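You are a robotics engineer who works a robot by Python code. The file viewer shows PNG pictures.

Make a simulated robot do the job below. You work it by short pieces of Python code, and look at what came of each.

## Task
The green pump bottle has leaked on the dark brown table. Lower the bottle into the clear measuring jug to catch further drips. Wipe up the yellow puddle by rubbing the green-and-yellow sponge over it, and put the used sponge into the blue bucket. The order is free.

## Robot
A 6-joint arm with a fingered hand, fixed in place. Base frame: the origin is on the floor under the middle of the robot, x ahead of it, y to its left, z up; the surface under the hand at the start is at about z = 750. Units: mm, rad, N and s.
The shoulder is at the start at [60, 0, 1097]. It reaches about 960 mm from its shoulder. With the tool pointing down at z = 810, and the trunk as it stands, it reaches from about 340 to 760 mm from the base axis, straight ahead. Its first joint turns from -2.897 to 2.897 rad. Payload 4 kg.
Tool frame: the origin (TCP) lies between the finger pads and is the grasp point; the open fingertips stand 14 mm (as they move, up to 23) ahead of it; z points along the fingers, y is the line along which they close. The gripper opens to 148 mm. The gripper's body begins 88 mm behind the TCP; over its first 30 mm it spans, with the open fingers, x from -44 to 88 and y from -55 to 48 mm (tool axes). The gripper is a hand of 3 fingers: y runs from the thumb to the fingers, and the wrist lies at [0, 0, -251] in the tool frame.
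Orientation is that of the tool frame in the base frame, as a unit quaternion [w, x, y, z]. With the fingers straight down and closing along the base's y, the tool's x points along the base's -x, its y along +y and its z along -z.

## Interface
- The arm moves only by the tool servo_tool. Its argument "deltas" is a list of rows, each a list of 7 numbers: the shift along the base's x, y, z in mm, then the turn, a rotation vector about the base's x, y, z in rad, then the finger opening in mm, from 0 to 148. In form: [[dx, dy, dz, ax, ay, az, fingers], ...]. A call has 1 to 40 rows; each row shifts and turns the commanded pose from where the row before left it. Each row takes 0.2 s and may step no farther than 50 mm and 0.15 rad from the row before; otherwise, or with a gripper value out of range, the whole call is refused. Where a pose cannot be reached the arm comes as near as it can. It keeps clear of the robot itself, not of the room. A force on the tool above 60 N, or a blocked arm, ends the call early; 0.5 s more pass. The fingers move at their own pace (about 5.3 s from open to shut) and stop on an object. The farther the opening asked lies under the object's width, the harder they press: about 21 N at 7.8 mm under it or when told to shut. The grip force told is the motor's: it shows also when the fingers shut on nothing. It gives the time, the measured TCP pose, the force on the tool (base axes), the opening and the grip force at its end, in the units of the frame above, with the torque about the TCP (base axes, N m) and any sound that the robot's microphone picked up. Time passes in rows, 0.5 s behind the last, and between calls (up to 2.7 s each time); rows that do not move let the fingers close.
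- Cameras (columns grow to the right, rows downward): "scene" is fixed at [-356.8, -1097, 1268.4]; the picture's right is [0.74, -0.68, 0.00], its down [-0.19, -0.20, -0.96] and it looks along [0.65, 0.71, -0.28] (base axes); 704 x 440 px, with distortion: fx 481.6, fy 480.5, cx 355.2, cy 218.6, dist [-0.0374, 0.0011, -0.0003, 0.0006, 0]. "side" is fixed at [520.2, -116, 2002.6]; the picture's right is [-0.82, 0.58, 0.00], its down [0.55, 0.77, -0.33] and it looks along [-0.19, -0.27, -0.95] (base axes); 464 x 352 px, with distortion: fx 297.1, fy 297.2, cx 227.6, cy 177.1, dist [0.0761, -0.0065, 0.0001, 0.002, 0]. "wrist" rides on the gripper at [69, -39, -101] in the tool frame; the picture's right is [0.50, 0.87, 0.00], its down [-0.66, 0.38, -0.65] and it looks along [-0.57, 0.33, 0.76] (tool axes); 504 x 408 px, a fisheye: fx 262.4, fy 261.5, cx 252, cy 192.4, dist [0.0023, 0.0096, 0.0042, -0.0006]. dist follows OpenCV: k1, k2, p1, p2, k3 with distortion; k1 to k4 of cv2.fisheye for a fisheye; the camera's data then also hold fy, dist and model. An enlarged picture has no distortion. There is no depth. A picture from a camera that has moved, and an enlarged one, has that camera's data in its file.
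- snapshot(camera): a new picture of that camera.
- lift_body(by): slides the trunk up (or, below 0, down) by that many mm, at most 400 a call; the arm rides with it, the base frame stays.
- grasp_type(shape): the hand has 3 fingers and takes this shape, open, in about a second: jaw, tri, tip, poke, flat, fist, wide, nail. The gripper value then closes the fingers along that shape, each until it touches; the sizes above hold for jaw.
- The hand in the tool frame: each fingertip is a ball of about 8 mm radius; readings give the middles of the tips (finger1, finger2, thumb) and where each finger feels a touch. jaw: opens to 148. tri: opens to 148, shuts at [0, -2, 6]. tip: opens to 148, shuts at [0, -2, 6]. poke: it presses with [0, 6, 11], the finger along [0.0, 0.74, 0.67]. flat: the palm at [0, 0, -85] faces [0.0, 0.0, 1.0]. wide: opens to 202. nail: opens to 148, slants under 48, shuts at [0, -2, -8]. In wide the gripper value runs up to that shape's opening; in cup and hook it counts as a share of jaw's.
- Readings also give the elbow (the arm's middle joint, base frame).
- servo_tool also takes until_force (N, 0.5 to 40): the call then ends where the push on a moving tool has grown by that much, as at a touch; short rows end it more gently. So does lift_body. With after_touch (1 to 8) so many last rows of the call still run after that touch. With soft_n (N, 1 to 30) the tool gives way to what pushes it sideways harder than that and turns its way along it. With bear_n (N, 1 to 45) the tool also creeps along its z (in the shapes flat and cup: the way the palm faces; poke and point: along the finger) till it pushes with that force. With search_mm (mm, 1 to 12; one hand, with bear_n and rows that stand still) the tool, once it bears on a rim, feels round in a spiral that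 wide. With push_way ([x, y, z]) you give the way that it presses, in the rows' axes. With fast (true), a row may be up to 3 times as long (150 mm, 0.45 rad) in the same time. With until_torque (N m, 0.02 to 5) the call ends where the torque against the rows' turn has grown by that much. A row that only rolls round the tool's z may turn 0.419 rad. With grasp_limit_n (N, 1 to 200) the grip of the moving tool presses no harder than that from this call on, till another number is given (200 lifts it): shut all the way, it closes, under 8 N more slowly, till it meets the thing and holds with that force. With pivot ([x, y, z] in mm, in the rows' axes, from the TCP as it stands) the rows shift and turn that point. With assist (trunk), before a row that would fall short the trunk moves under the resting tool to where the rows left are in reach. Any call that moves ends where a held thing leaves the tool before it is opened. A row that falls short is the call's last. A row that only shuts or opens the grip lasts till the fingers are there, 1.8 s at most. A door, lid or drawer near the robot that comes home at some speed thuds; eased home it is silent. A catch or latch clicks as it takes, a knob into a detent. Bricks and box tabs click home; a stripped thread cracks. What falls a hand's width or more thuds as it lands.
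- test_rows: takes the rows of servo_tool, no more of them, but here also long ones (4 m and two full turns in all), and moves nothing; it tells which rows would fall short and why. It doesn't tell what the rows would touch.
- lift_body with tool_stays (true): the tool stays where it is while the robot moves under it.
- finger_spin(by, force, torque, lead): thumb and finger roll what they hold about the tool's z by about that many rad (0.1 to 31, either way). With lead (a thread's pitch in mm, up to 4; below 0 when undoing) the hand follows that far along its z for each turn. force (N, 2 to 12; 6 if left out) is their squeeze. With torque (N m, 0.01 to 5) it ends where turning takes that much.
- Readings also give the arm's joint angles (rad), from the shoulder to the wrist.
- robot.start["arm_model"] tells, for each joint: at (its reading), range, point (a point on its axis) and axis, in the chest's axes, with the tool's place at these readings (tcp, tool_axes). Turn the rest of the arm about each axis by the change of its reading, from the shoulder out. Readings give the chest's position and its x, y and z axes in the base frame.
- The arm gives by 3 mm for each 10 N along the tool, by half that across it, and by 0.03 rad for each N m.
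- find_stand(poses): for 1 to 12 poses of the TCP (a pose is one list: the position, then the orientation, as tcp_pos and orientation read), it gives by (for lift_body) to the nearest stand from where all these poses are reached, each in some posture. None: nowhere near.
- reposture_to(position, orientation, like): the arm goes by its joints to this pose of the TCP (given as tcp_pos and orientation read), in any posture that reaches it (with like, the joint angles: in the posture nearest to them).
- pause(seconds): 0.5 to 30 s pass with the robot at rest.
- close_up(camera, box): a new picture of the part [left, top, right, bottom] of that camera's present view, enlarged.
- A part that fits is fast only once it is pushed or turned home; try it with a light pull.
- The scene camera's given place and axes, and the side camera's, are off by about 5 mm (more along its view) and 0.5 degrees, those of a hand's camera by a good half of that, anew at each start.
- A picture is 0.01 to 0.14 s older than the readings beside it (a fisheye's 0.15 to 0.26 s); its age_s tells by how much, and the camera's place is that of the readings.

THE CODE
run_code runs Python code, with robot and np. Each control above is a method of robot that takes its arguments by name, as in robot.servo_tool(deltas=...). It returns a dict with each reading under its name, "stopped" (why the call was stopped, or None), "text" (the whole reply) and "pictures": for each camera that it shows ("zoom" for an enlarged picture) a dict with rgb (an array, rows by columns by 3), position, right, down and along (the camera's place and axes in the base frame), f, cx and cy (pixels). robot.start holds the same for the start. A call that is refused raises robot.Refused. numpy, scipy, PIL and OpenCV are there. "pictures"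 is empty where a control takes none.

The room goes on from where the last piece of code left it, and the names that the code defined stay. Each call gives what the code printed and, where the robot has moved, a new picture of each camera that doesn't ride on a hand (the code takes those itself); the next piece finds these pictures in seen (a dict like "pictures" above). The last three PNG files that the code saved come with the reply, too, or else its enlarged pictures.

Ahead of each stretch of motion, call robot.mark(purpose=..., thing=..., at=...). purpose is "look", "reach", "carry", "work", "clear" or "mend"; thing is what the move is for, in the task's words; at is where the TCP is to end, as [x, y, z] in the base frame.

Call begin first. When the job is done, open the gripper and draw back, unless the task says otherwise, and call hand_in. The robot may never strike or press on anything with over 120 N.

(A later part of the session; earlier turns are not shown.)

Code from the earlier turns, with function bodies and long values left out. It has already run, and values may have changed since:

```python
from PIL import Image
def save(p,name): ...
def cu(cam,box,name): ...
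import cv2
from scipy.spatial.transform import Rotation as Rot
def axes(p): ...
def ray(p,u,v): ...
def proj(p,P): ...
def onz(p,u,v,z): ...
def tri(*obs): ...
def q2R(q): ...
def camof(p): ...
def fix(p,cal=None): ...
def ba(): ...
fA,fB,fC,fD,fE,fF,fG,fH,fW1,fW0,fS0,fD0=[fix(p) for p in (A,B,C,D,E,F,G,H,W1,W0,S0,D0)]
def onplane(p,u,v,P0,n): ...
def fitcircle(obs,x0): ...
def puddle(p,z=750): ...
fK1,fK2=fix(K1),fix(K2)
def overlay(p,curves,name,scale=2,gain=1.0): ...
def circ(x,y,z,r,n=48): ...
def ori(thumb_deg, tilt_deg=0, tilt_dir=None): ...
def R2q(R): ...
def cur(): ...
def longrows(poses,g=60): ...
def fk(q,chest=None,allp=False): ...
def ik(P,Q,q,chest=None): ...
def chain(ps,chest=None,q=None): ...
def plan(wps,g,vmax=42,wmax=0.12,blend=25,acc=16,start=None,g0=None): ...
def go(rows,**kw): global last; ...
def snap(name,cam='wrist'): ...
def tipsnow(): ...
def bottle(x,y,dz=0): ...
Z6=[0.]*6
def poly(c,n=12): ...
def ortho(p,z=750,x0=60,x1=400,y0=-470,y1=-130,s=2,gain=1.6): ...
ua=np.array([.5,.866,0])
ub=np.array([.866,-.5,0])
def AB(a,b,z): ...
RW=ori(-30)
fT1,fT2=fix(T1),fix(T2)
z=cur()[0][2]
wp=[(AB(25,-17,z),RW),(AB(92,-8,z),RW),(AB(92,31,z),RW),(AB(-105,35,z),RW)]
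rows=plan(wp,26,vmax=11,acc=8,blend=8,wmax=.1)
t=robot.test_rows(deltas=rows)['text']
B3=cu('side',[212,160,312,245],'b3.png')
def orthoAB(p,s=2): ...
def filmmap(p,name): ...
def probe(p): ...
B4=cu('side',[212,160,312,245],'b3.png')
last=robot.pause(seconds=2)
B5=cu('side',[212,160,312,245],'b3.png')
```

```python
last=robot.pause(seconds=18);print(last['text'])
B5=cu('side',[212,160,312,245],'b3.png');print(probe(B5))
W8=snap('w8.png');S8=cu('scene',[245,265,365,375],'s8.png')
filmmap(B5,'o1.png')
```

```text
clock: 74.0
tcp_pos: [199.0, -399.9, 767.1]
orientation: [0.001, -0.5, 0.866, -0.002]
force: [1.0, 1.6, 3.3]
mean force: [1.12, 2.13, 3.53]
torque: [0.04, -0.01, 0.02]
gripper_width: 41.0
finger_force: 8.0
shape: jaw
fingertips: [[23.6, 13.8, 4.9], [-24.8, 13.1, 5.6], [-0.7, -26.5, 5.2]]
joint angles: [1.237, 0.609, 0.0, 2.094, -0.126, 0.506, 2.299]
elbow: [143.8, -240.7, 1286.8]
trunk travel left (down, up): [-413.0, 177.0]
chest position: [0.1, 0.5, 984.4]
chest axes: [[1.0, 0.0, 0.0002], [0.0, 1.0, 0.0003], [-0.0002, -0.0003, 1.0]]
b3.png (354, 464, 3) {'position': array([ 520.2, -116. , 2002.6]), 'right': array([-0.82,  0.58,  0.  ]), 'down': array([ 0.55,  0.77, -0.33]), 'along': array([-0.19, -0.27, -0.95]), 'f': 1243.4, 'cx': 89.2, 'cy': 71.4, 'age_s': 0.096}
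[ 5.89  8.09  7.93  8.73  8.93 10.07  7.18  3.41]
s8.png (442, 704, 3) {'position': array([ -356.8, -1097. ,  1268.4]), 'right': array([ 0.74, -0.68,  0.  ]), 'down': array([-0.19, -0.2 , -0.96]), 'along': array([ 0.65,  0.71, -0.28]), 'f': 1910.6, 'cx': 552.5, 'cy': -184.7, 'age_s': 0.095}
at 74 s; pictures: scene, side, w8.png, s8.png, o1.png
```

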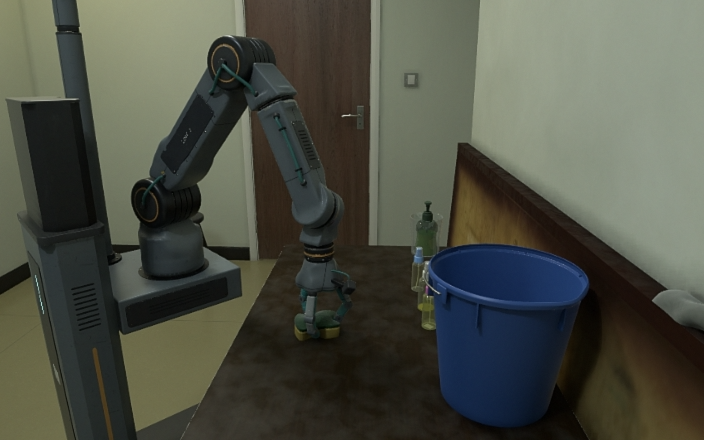

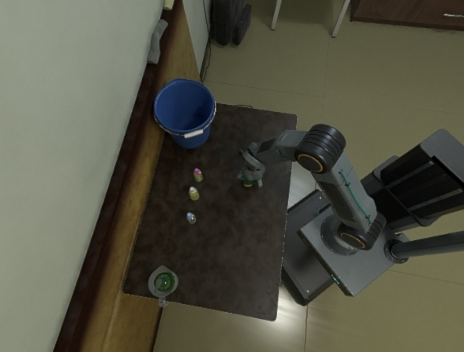

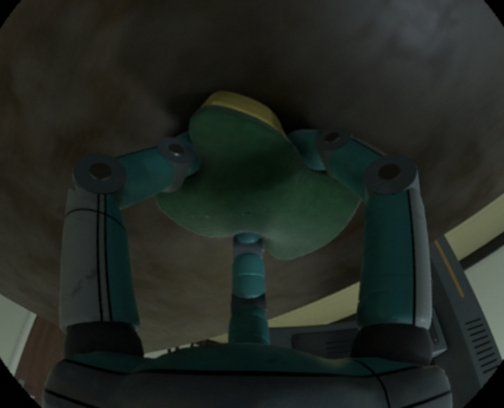

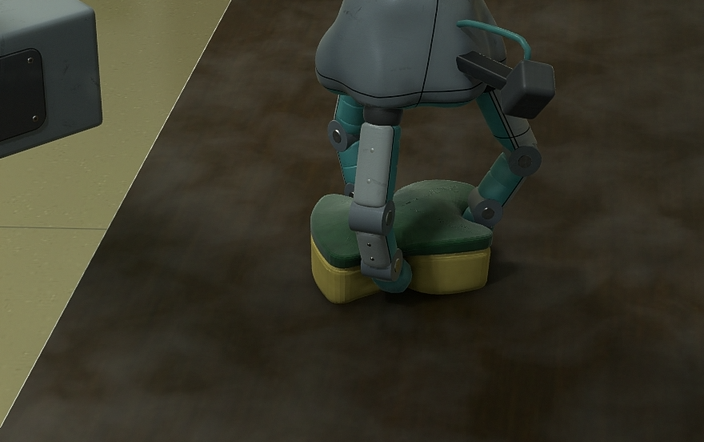

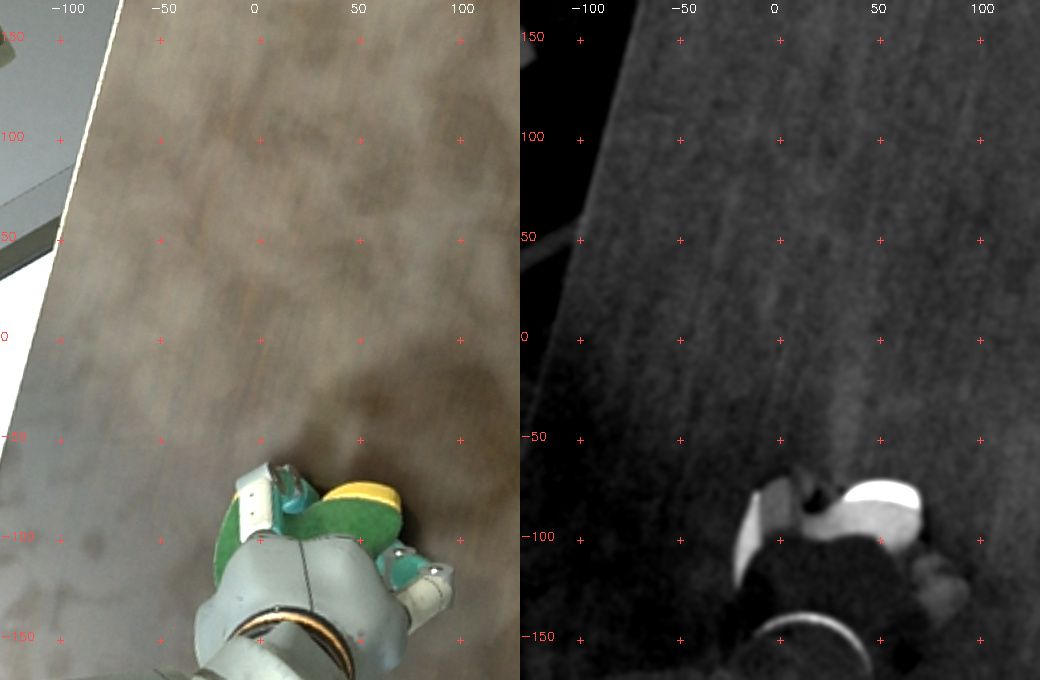

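```python
print('bail grip',tri((fK1,264,255),(fW0,127,130)))
hc=np.array([182.7,-332.3,769.9]);n=hc-fT1['position'];n[2]=0;n/=np.linalg.norm(n)
for l,r,v in [(549,672,282),(560,666,250),(570,652,228),(571,649,205),(561,657,172),(566,660,145),(543,672,112),(538,674,88),(545,660,50)]:
    a=onplane(fT1,l,v,hc,n);b=onplane(fT1,r,v,hc,n);print(round((a[2]+b[2])/2-hc[2]),np.linalg.norm((a-hc)[:2]).round(),np.linalg.norm((b-hc)[:2]).round())
def handspheres(opening):
    S=[];rt=opening/2+8;rk=np.interp(opening,[35,72,100],[55,63,68])
    for a in np.radians([30,150,-90]):
        e=np.array([np.cos(a),np.sin(a)])
        for r,z,rr in [(rt,6,10),(rt+11,-14,11),(rk,-45,12),(38,-100,20)]: S.append([*(r*e),z,rr])
    S+=[[0,0,-115,46],[0,0,-135,40],[0,0,-155,32],[0,0,-175,32],[0,0,-195,42],[0,0,-220,44],[0,0,-251,55],[77,-43.6,-111.6,21]]
    for x in (-26,26):
        for y in (-32,50):
            for z in (-2,17): S.append([x,y,z,7])
    return np.array(S,float)
BK=np.array([287.5,-750.5])
def clear(P,R,opening,BK=BK,verbose=False):
    S=handspheres(opening);X=P+R.apply(S[:,:3]);rho=np.linalg.norm(X[:,:2]-BK,axis=1)
    def sd(a,b):
        a=np.array(a,float);b=np.array(b,float);Q=np.c_[rho,X[:,2]];t=np.clip((Q-a)@(b-a)/((b-a)@(b-a)),0,1);return np.linalg.norm(Q-a-t[:,None]*(b-a),axis=1)
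    d=np.minimum(np.minimum(sd((86,755),(108,973)),sd((108,973),(120,973))),sd((0,755),(86,755)))-S[:,3]
    if verbose: print(S[d.argmin()])
    return d.min()
sh=np.array([60,0,984.4]);er=np.r_[BK-sh[:2],0];D_=np.linalg.norm(er);er/=D_;et=np.array([-er[1],er[0],0]);ang=np.degrees(np.arctan2(er[1],er[0]));print(D_,ang)
for z in (805,820,835,850):
    best=[]
    for th in (-30,-40,-50,-60):
        for t in range(16,31,2):
            for dr in range(-10,36,3):
                for dt in (-5,0,5,10):
                    R=ori(th,t,ang);P=np.r_[BK,z]+dr*er+dt*et
                    if np.linalg.norm(P+R.apply([0,0,-251])-sh)>700: continue
                    best.append((round(clear(P,R,88),1),th,t,dr,dt))
    print(z,sorted(best)[-4:])
```

```text
bail grip (array([ 320.69, -632.9 ,  952.23]), array([0.74, 0.74]))
97 47.0 46.0
123 38.0 42.0
141 29.0 32.0
160 28.0 30.0
186 34.0 37.0
207 30.0 40.0
232 45.0 49.0
251 48.0 51.0
279 41.0 41.0
784.2235013055908 -73.1363042092277
805 [(np.float64(1.9), -60, 24, 14, 0), (np.float64(1.9), -50, 24, 14, 0), (np.float64(1.9), -40, 24, 14, 0), (np.float64(1.9), -30, 24, 14, 0)]
820 [(np.float64(8.7), -60, 26, 23, 0), (np.float64(8.7), -50, 26, 23, 0), (np.float64(8.7), -40, 26, 23, 0), (np.float64(8.7), -30, 26, 23, 0)]
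835 [(np.float64(14.5), -60, 26, 20, 0), (np.float64(14.5), -50, 26, 20, 0), (np.float64(14.5), -40, 26, 20, 0), (np.float64(14.5), -30, 26, 20, 0)]
850 [(np.float64(19.4), -30, 26, 14, 0), (np.float64(20.1), -30, 26, 17, 0), (np.float64(20.3), -40, 26, 17, 0), (np.float64(20.6), -50, 26, 17, 0)]
at 74 s; pictures: none, as the robot has not moved
```

```python
RK=ori(-45,25,ang)
def BP(dr,z,dt=0): return np.r_[BK,z]+dr*er+dt*et
def walk(rows,start=None):
    p,R=start or cur();out=[]
    for r in rows:
        p=p+np.array(r[:3]);R=Rot.from_rotvec(r[3:6])*R;out.append((p,R))
    return out
p,R=cur()
rows=plan([(p+[0,-2,60],RW),([222,-520,1020],ori(-39,14,ang)),(BP(-130,1045),ori(-43,22,ang)),(BP(-48,1022),RK)],26,vmax=38,acc=12,blend=25)
rows2=plan([(BP(-14,930),RK),(BP(17,835),RK)],26,vmax=26,acc=10,start=(BP(-48,1022),RK))
cl=[round(clear(P,Q,41)) for P,Q in walk(rows+rows2)];print(len(rows),cl)
t=robot.test_rows(deltas=rows+rows2)['text'];print(t)
if t.startswith('every') and min(cl[:len(rows)])>18:
    robot.mark(purpose='carry',thing='used sponge',at=[float(x) for x in BP(17,835)])
    go(rows)
    W10=snap('w10.png');S10=cu('scene',[380,130,610,340],'s10.png');B5=cu('side',[192,135,312,245],'b3.png')
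```

```text
16 [156, 150, 137, 122, 111, 111, 117, 92, 75, 59, 53, 50, 28, 10, 8, 12, 12, 11, 14, 6, 9, 12, 11, 16, 20, 18, 16]
every row is in reach
fingertips at the last pose, as now bent (base frame): [[265.0, -776.0, 828.0], [300.0, -745.0, 819.0], [310.0, -786.0, 839.0]]
at 74 s; pictures: scene, side
```

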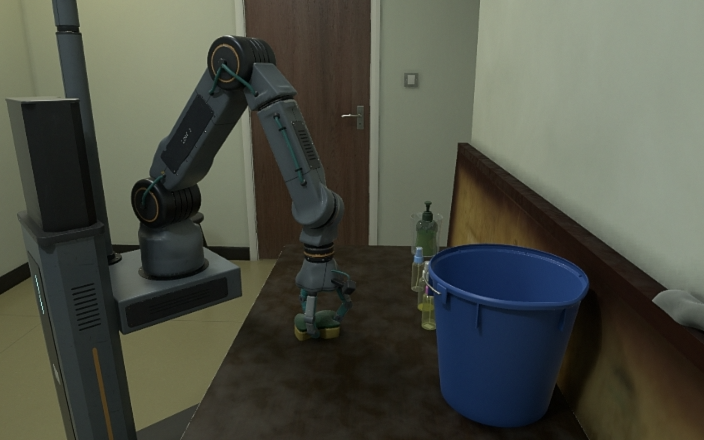

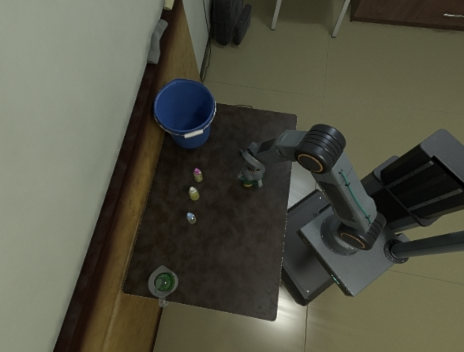

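```python
for th in (-45,-60):
  for z in (1050,1030,1010,990,970,950,925,900,870,835):
    best=[]
    for t in range(20,37,2):
        for dr in range(-90,40,3):
            R=ori(th,t,ang);P=BP(dr,z)
            if np.linalg.norm(P+R.apply([0,0,-251])-sh)>700: continue
            best.append((float(round(clear(P,R,41),1)),t,dr))
    print(th,z,sorted(best)[-1],max(b for b in best if b[1]==28),max(b for b in best if b[1]==32))
```

```text
-45 1050 (68.5, 36, 9) (43.7, 28, -30) (61.5, 32, -9)
-45 1030 (59.2, 36, 15) (40.8, 28, -21) (55.5, 32, -3)
-45 1010 (54.7, 34, 15) (39.9, 28, -12) (53.2, 32, 6)
-45 990 (46.1, 36, 18) (35.3, 28, -6) (44.3, 32, 12)
-45 970 (40.3, 36, 18) (28.6, 28, 0) (39.3, 32, 18)
-45 950 (37.7, 34, 18) (30.6, 28, 6) (37.3, 32, 18)
-45 925 (31.5, 30, 21) (28.5, 28, 12) (29.4, 32, 21)
-45 900 (27.1, 30, 21) (26.9, 28, 18) (26.4, 32, 24)
-45 870 (25.6, 28, 21) (25.6, 28, 21) (21.5, 32, 24)
-45 835 (15.3, 26, 21) (13.3, 28, 27) (7.0, 32, 36)
-60 1050 (71.1, 36, 9) (44.4, 28, -30) (61.5, 32, -9)
-60 1030 (65.4, 36, 15) (41.1, 28, -21) (56.2, 32, -3)
-60 1010 (58.5, 34, 12) (40.1, 28, -12) (54.9, 32, 6)
-60 990 (47.1, 34, 15) (39.7, 28, -6) (46.8, 32, 12)
-60 970 (40.2, 34, 18) (31.5, 28, 0) (39.8, 32, 18)
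-60 950 (38.1, 34, 18) (31.6, 28, 6) (37.8, 32, 18)
-60 925 (33.4, 30, 18) (32.0, 28, 12) (32.4, 32, 21)
-60 900 (29.3, 30, 21) (29.2, 28, 18) (27.1, 32, 24)
-60 870 (25.4, 26, 15) (25.0, 28, 21) (21.5, 32, 24)
-60 835 (15.3, 26, 21) (13.3, 28, 27) (7.0, 32, 36)
at 74 s; pictures: none, as the robot has not moved
```

```python
p,R=cur()
RM=ori(-50,29,ang);RK=ori(-50,26,ang)
rows=plan([(p+[0,-2,60],RW),([222,-520,1020],ori(-41,16,ang)),(BP(-125,1058),ori(-47,24,ang)),(BP(-20,1035),RM)],26,vmax=38,acc=12,blend=25)
WIN=[(BP(11,940),RM),(BP(19,880),ori(-50,27.5,ang)),(BP(20,837),RK)]
rows2=plan(WIN,26,vmax=26,acc=10,start=(BP(-20,1035),RM))
cl=[round(clear(P,Q,41)) for P,Q in walk(rows+rows2)];print(len(rows),cl)
t=robot.test_rows(deltas=rows+rows2)['text'];print(t)
if t.startswith('every') and min(cl[:len(rows)])>18:
    robot.mark(purpose='carry',thing='used sponge',at=[float(x) for x in BP(20,837)])
    go(rows)
    W10=snap('w10.png');S10=cu('scene',[380,130,610,340],'s10.png');B5=cu('side',[192,135,312,245],'b3.png')
```

```text
17 [156, 150, 138, 123, 113, 114, 119, 94, 77, 64, 60, 61, 45, 26, 28, 39, 44, 44, 40, 39, 30, 31, 29, 26, 26, 26, 18, 16]
every row is in reach
fingertips at the last pose, as now bent (base frame): [[266.0, -776.0, 829.0], [303.0, -749.0, 821.0], [309.0, -791.0, 842.0]]
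clock: 78.0
tcp_pos: [280.2, -732.4, 1032.8]
orientation: [-0.014, -0.329, 0.911, -0.249]
force: [0.0, 0.6, -0.5]
torque: [0.03, -0.01, -0.01]
gripper_width: 40.9
finger_force: 7.4
shape: jaw
fingertips: [[24.4, 14.1, 5.0], [-23.7, 12.9, 6.0], [-0.7, -26.5, 5.2]]
joint angles: [1.278, 0.916, 0.0, 0.581, -0.384, 1.344, 2.365]
elbow: [157.6, -318.8, 1188.7]
joints allow a turn about the tool's z of: [0.524, -5.236]
trunk travel left (down, up): [-416.0, 174.0]
chest position: [-0.4, -1.1, 984.2]
chest axes: [[1.0, 0.0, 0.0001], [0.0, 1.0, 0.001], [-0.0001, -0.001, 1.0]]
s10.png (442, 704, 3) {'position': array([ -356.8, -1097. ,  1268.4]), 'right': array([ 0.74, -0.68,  0.  ]), 'down': array([-0.19, -0.2 , -0.96]), 'along': array([ 0.65,  0.71, -0.28]), 'f': 998.6, 'cx': 58.7, 'cy': 186.0, 'age_s': 0.084}
b3.png (354, 464, 3) {'position': array([ 520.2, -116. , 2002.6]), 'right': array([-0.82,  0.58,  0.  ]), 'down': array([ 0.55,  0.77, -0.33]), 'along': array([-0.19, -0.27, -0.95]), 'f': 961.5, 'cx': 154.0, 'cy': 135.8, 'age_s': 0.086}
at 78 s; pictures: scene, side, w10.png, s10.png, b3.png
```

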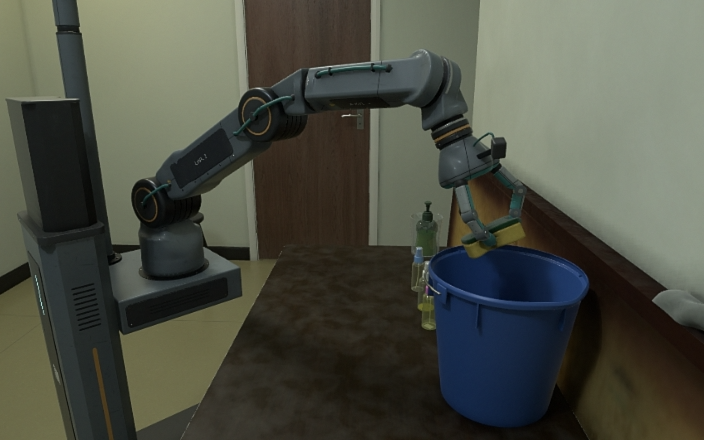

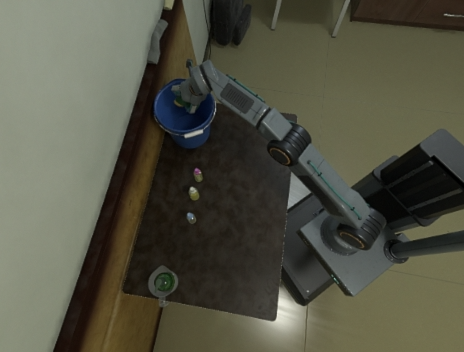

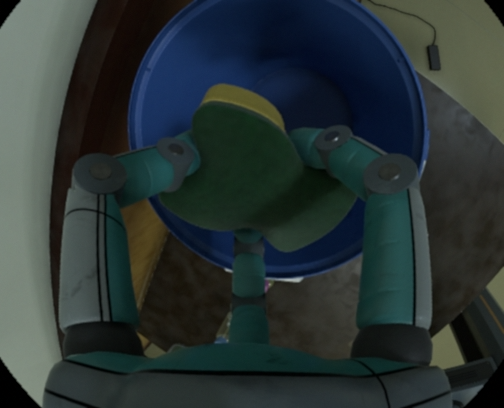

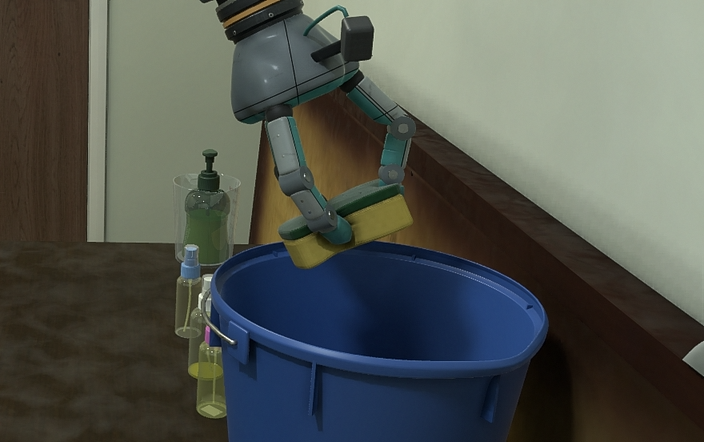

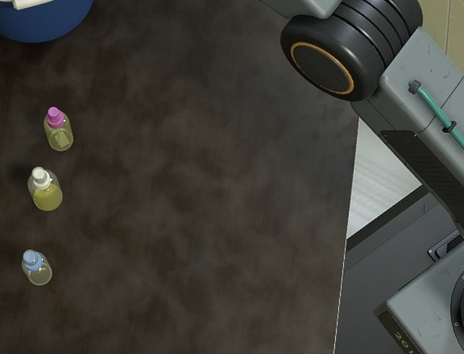

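```python
S11=cu('scene',[250,270,440,400],'s11.png')
overlay(fix(S11),[],'o2.png',2,2.2)
B5=cu('side',[212,160,312,245],'b3.png');filmmap(B5,'o3.png')
overlay(fix(S11),[],'o2.png',2,2.2)
overlay(fix(W10),[circ(*BK,972,119,90),circ(*BK,973,108,90),circ(*BK,755,86,60)],'o1.png',2,1.8)
```

```text
s11.png (442, 704, 3) {'position': array([ -356.8, -1097. ,  1268.4]), 'right': array([ 0.74, -0.68,  0.  ]), 'down': array([-0.19, -0.2 , -0.96]), 'along': array([ 0.65,  0.71, -0.28]), 'f': 1614.2, 'cx': 386.7, 'cy': -172.8, 'age_s': 0.084}
b3.png (354, 464, 3) {'position': array([ 520.2, -116. , 2002.6]), 'right': array([-0.82,  0.58,  0.  ]), 'down': array([ 0.55,  0.77, -0.33]), 'along': array([-0.19, -0.27, -0.95]), 'f': 1243.4, 'cx': 89.2, 'cy': 71.4, 'age_s': 0.086}
at 78 s; pictures: o3.png, o2.png, o1.png
```

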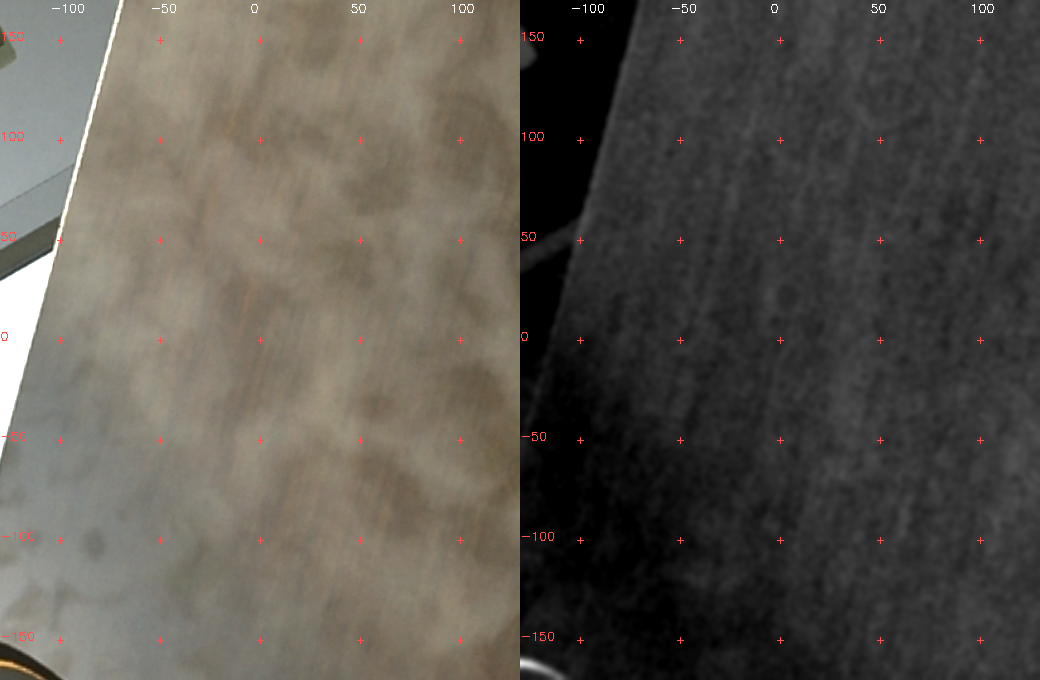

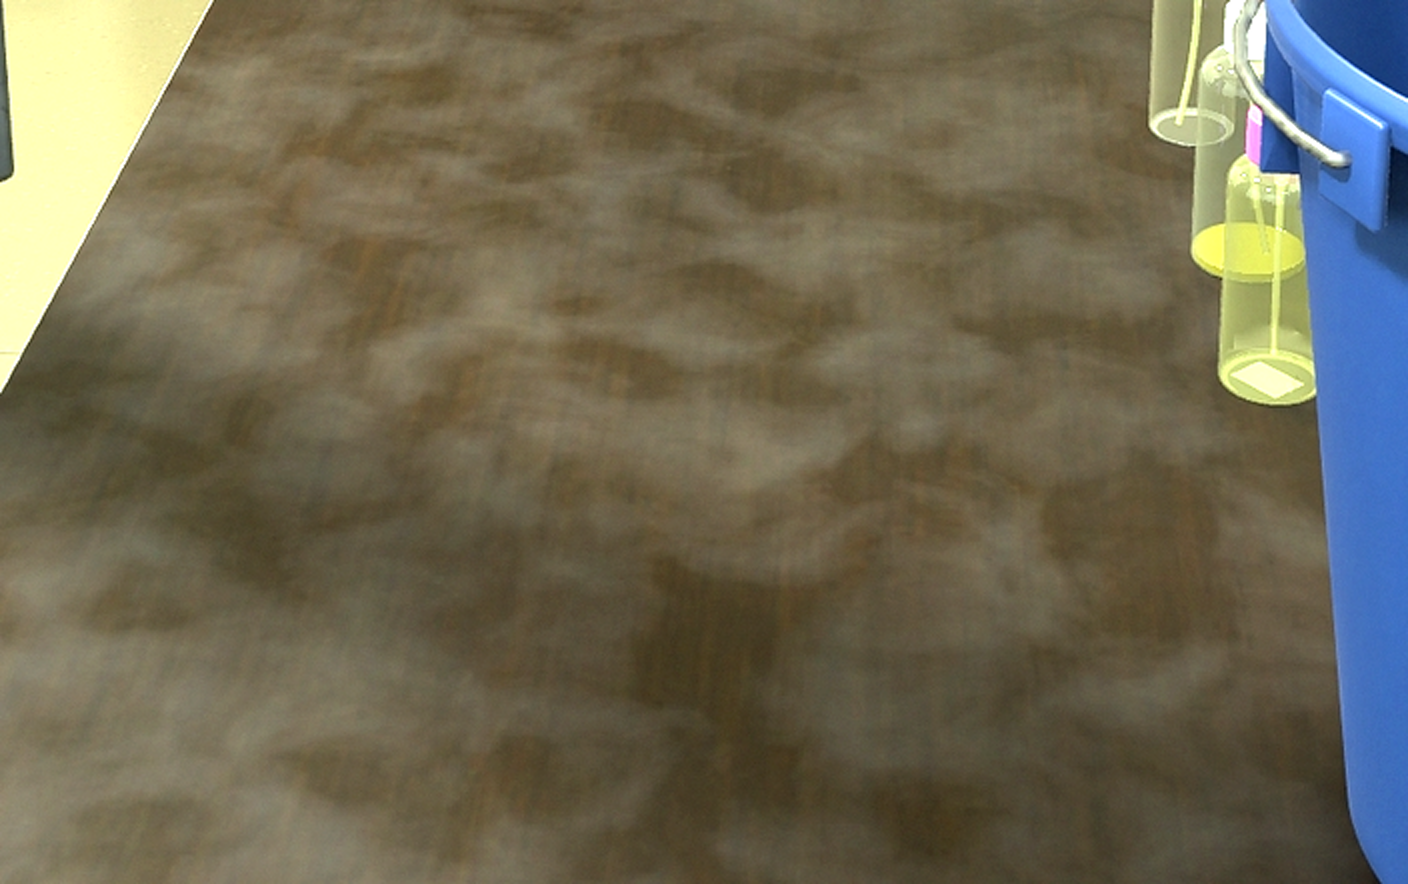

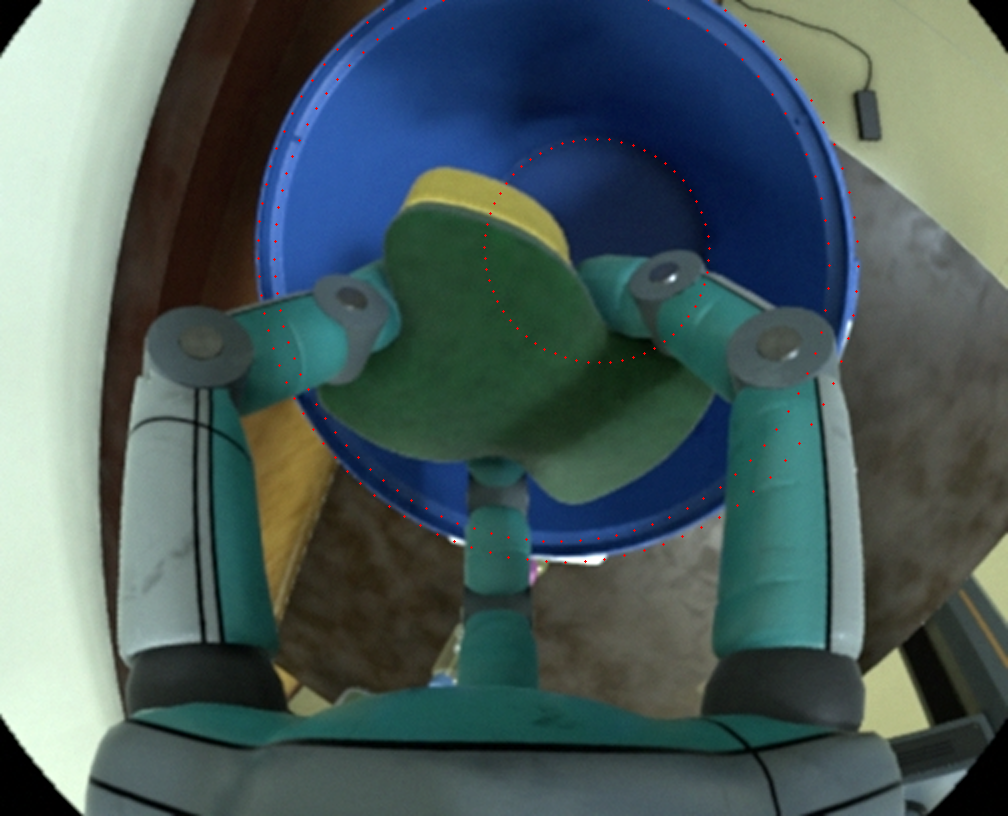

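```python
WIN=[(BP(12,940),RM),(BP(20,880),ori(-50,27.5,ang)),(BP(20.5,839),RK)]
rows2=plan(WIN,26,vmax=24,acc=8,start=(BP(-20,1035),RM))
t=robot.test_rows(deltas=rows2)['text'];print(t,[round(clear(P,Q,41)) for P,Q in walk(rows2)],clear(*WIN[-1],92))
if t.startswith('every'):
    go(rows2)
    W10=snap('w10.png');S10=cu('scene',[380,150,610,360],'s10.png');K3=cu('side',[140,65,230,160],'k3.png')
```

```text
every row is in reach
fingertips at the last pose, as now bent (base frame): [[265.0, -778.0, 832.0], [303.0, -750.0, 823.0], [309.0, -791.0, 844.0]] [43, 41, 42, 33, 32, 34, 28, 28, 27, 23, 19, 17] 14.54318937853197
clock: 80.8
tcp_pos: [293.2, -769.5, 836.7]
orientation: [-0.014, -0.331, 0.916, -0.226]
force: [-0.2, 0.1, -0.6]
torque: [0.01, 0.01, -0.04]
gripper_width: 40.9
finger_force: 7.9
shape: jaw
fingertips: [[24.4, 14.1, 5.0], [-23.7, 12.9, 6.0], [-0.7, -26.5, 5.2]]
joint angles: [1.274, 1.208, 0.0, 0.564, -0.295, 1.068, 2.461]
elbow: [172.1, -362.2, 1088.9]
joints allow a turn about the tool's z of: [0.524, -5.411]
trunk travel left (down, up): [-416.0, 174.0]
chest position: [-0.3, -1.2, 984.2]
chest axes: [[1.0, 0.0, 0.0], [0.0, 1.0, 0.0012], [0.0, -0.0012, 1.0]]
s10.png (442, 704, 3) {'position': array([ -356.8, -1097. ,  1268.4]), 'right': array([ 0.74, -0.68,  0.  ]), 'down': array([-0.19, -0.2 , -0.96]), 'along': array([ 0.65,  0.71, -0.28]), 'f': 997.4, 'cx': 58.9, 'cy': 143.7, 'age_s': 0.081}
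k3.png (354, 464, 3) {'position': array([ 520.2, -116. , 2002.6]), 'right': array([-0.82,  0.58,  0.  ]), 'down': array([ 0.55,  0.77, -0.33]), 'along': array([-0.19, -0.27, -0.95]), 'f': 1120.9, 'cx': 391.8, 'cy': 418.5, 'age_s': 0.083}
at 81 s; pictures: scene, side, w10.png, s10.png, k3.png
```

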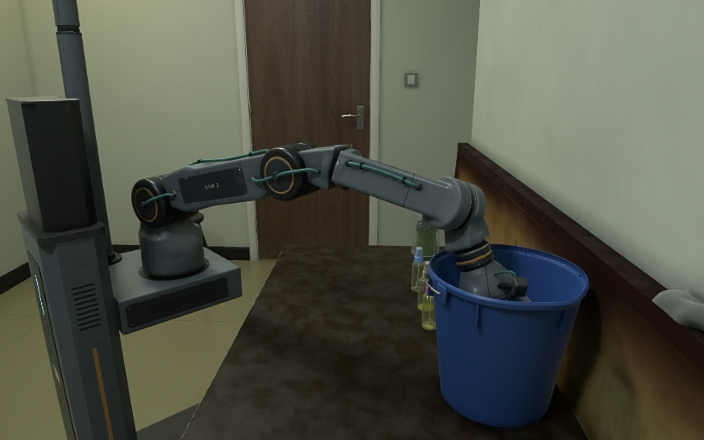

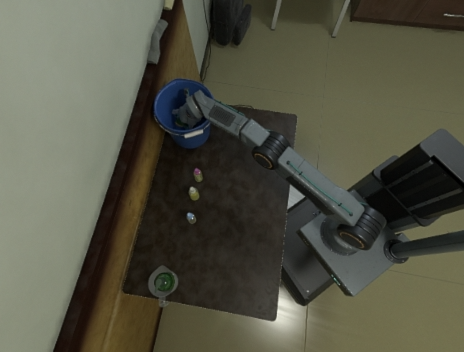

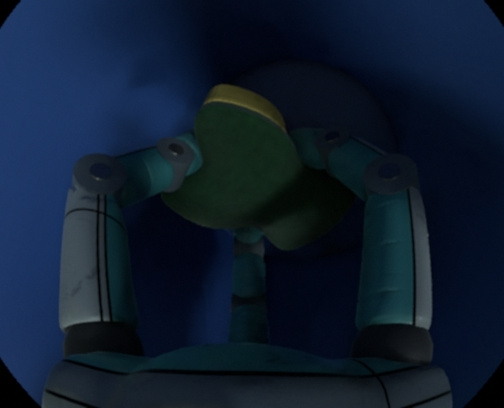

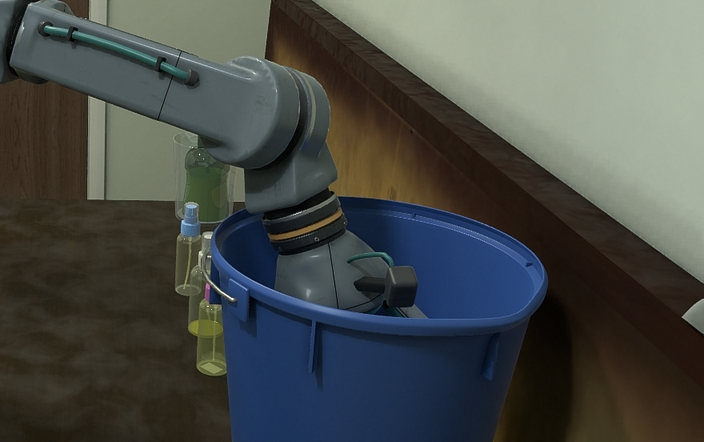

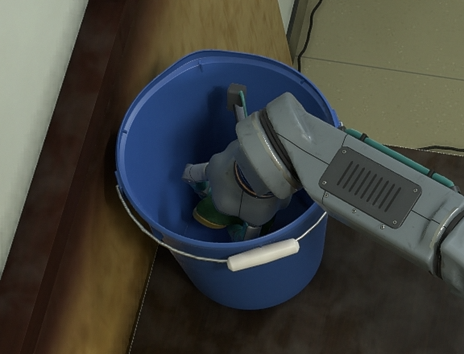

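```python
robot.mark(purpose='clear',thing='used sponge',at=[float(x) for x in BP(-130,1110)])
go([Z6+[92],Z6+[92],Z6+[92]])
W10=snap('w10.png');overlay(W10,[],'w10.png',1,2.0)
```

```text
clock: 82.2
tcp_pos: [293.0, -769.1, 836.2]
orientation: [-0.014, -0.331, 0.916, -0.226]
force: [-0.6, -0.2, -0.4]
mean force: [0.17, 0.06, -0.16]
torque: [0.03, 0.02, -0.01]
gripper_width: 93.3
finger_force: 0.1
shape: jaw
fingertips: [[47.3, 26.8, 6.5], [-47.0, 26.7, 5.8], [0.3, -53.6, 5.3]]
joint angles: [1.274, 1.204, 0.0, 0.571, -0.293, 1.063, 2.463]
elbow: [170.0, -360.7, 1089.5]
joints allow a turn about the tool's z of: [0.524, -5.411]
trunk travel left (down, up): [-416.0, 174.0]
chest position: [-0.4, -1.2, 984.2]
chest axes: [[1.0, 0.0, 0.0001], [0.0, 1.0, 0.0011], [-0.0001, -0.0011, 1.0]]
at 82 s; pictures: scene, side, w10.png
```

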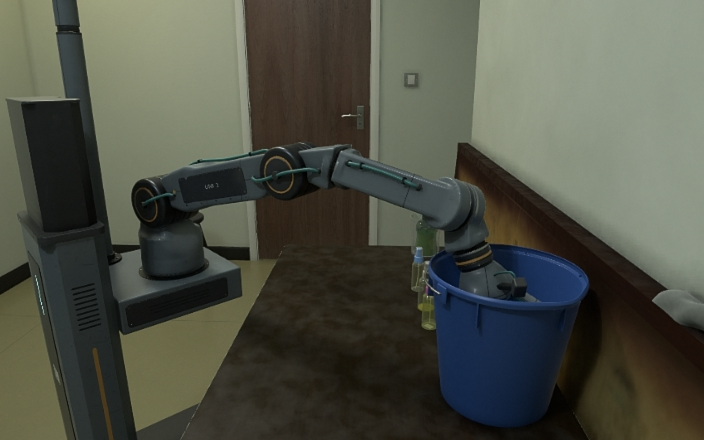

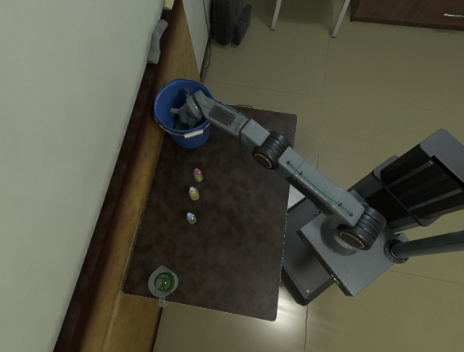

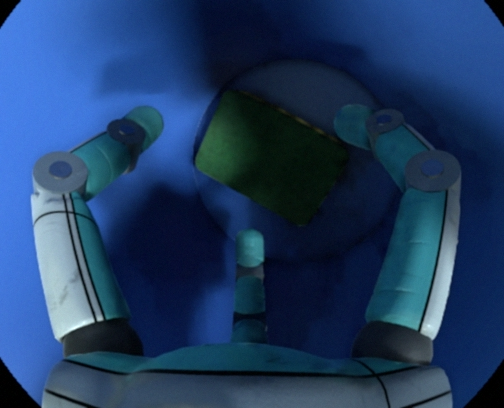

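```python
OUT=[(BP(20,880),ori(-50,27.5,ang)),(BP(12,940),RM),(BP(-20,1035),RM),(BP(-150,1115),ori(-50,20,ang))]
rows=plan(OUT,lambda P:92 if P[2]<1040 else 130,vmax=32,acc=9,blend=15,start=(BP(20.5,839),RK))
cl=[round(clear(P,Q,r[6])) for (P,Q),r in zip(walk(rows),rows)]
t=robot.test_rows(deltas=rows)['text'];print(t,cl)
if t.startswith('every') and min(cl)>10:
    robot.mark(purpose='clear',thing='used sponge',at=[float(x) for x in OUT[-1][0]])
    go(rows)
    K3=cu('side',[110,65,310,325],'k3.png');S6=cu('scene',[395,175,465,260],'s6.png');E2=cu('side',[133,255,193,315],'e2.png')
```

```text
every row is in reach
fingertips at the last pose, as now bent (base frame): [[190.0, -619.0, 1106.0], [263.0, -561.0, 1093.0], [277.0, -648.0, 1125.0]] [16, 18, 21, 24, 23, 19, 26, 34, 29, 40, 59, 85, 106, 117, 121]
clock: 85.8
tcp_pos: [241.7, -606.9, 1112.8]
orientation: [-0.011, -0.336, 0.926, -0.172]
force: [-0.1, -0.4, 0.3]
torque: [0.01, -0.02, -0.02]
gripper_width: 128.8
finger_force: 0.1
shape: jaw
fingertips: [[62.3, 35.6, 6.2], [-63.3, 35.7, 6.8], [0.5, -73.2, 5.9]]
joint angles: [1.276, 0.553, 0.0, 0.972, -0.445, 1.508, 2.302]
elbow: [128.0, -228.2, 1300.6]
joints allow a turn about the tool's z of: [0.698, -5.236]
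trunk travel left (down, up): [-416.0, 174.0]
chest position: [-0.5, -0.8, 984.2]
chest axes: [[1.0, 0.0, 0.0002], [0.0, 1.0, 0.0007], [-0.0002, -0.0007, 1.0]]
k3.png (354, 464, 3) {'position': array([ 520.2, -116. , 2002.6]), 'right': array([-0.82,  0.58,  0.  ]), 'down': array([ 0.55,  0.77, -0.33]), 'along': array([-0.19, -0.27, -0.95]), 'f': 411.0, 'cx': 255.9, 'cy': 153.4, 'age_s': 0.078}
s6.png (442, 704, 3) {'position': array([ -356.8, -1097. ,  1268.4]), 'right': array([ 0.74, -0.68,  0.  ]), 'down': array([-0.19, -0.2 , -0.96]), 'along': array([ 0.65,  0.71, -0.28]), 'f': 2490.8, 'cx': -35.4, 'cy': 226.3, 'age_s': 0.076}
e2.png (354, 464, 3) {'position': array([ 520.2, -116. , 2002.6]), 'right': array([-0.82,  0.58,  0.  ]), 'down': array([ 0.55,  0.77, -0.33]), 'along': array([-0.19, -0.27, -0.95]), 'f': 1797.1, 'cx': 618.4, 'cy': -466.0, 'age_s': 0.078}
at 86 s; pictures: scene, side, k3.png, s6.png, e2.png
```

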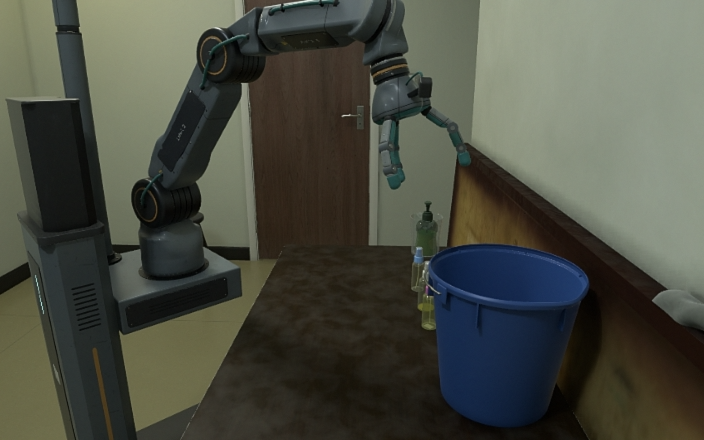

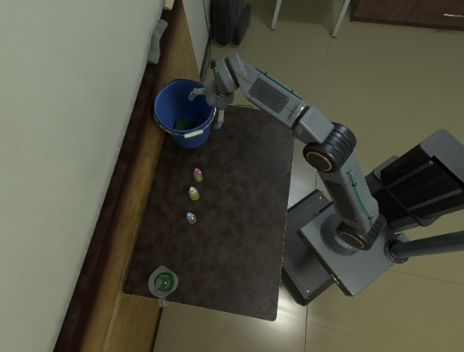

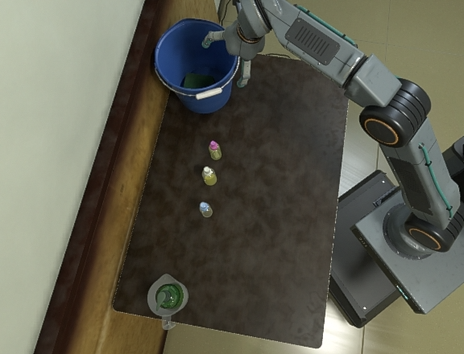

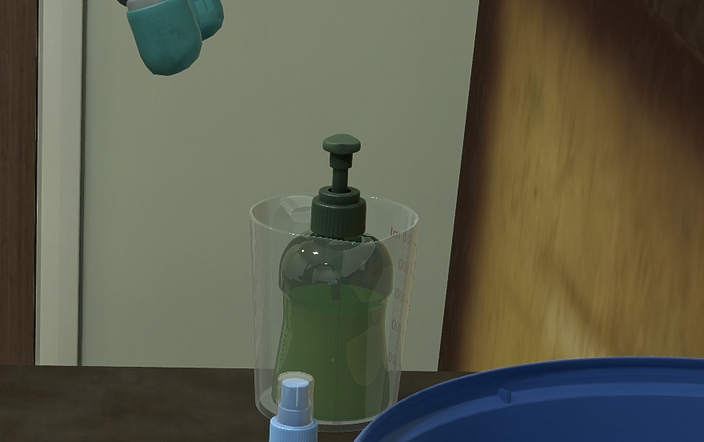

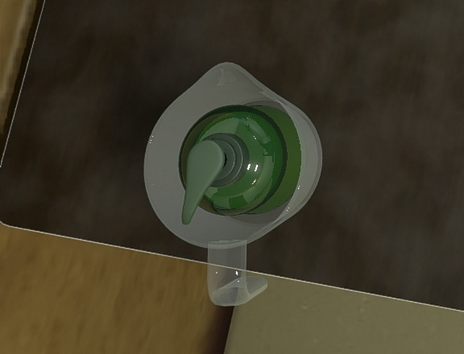

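Request:
hand_in()

```text
Handed in.
```

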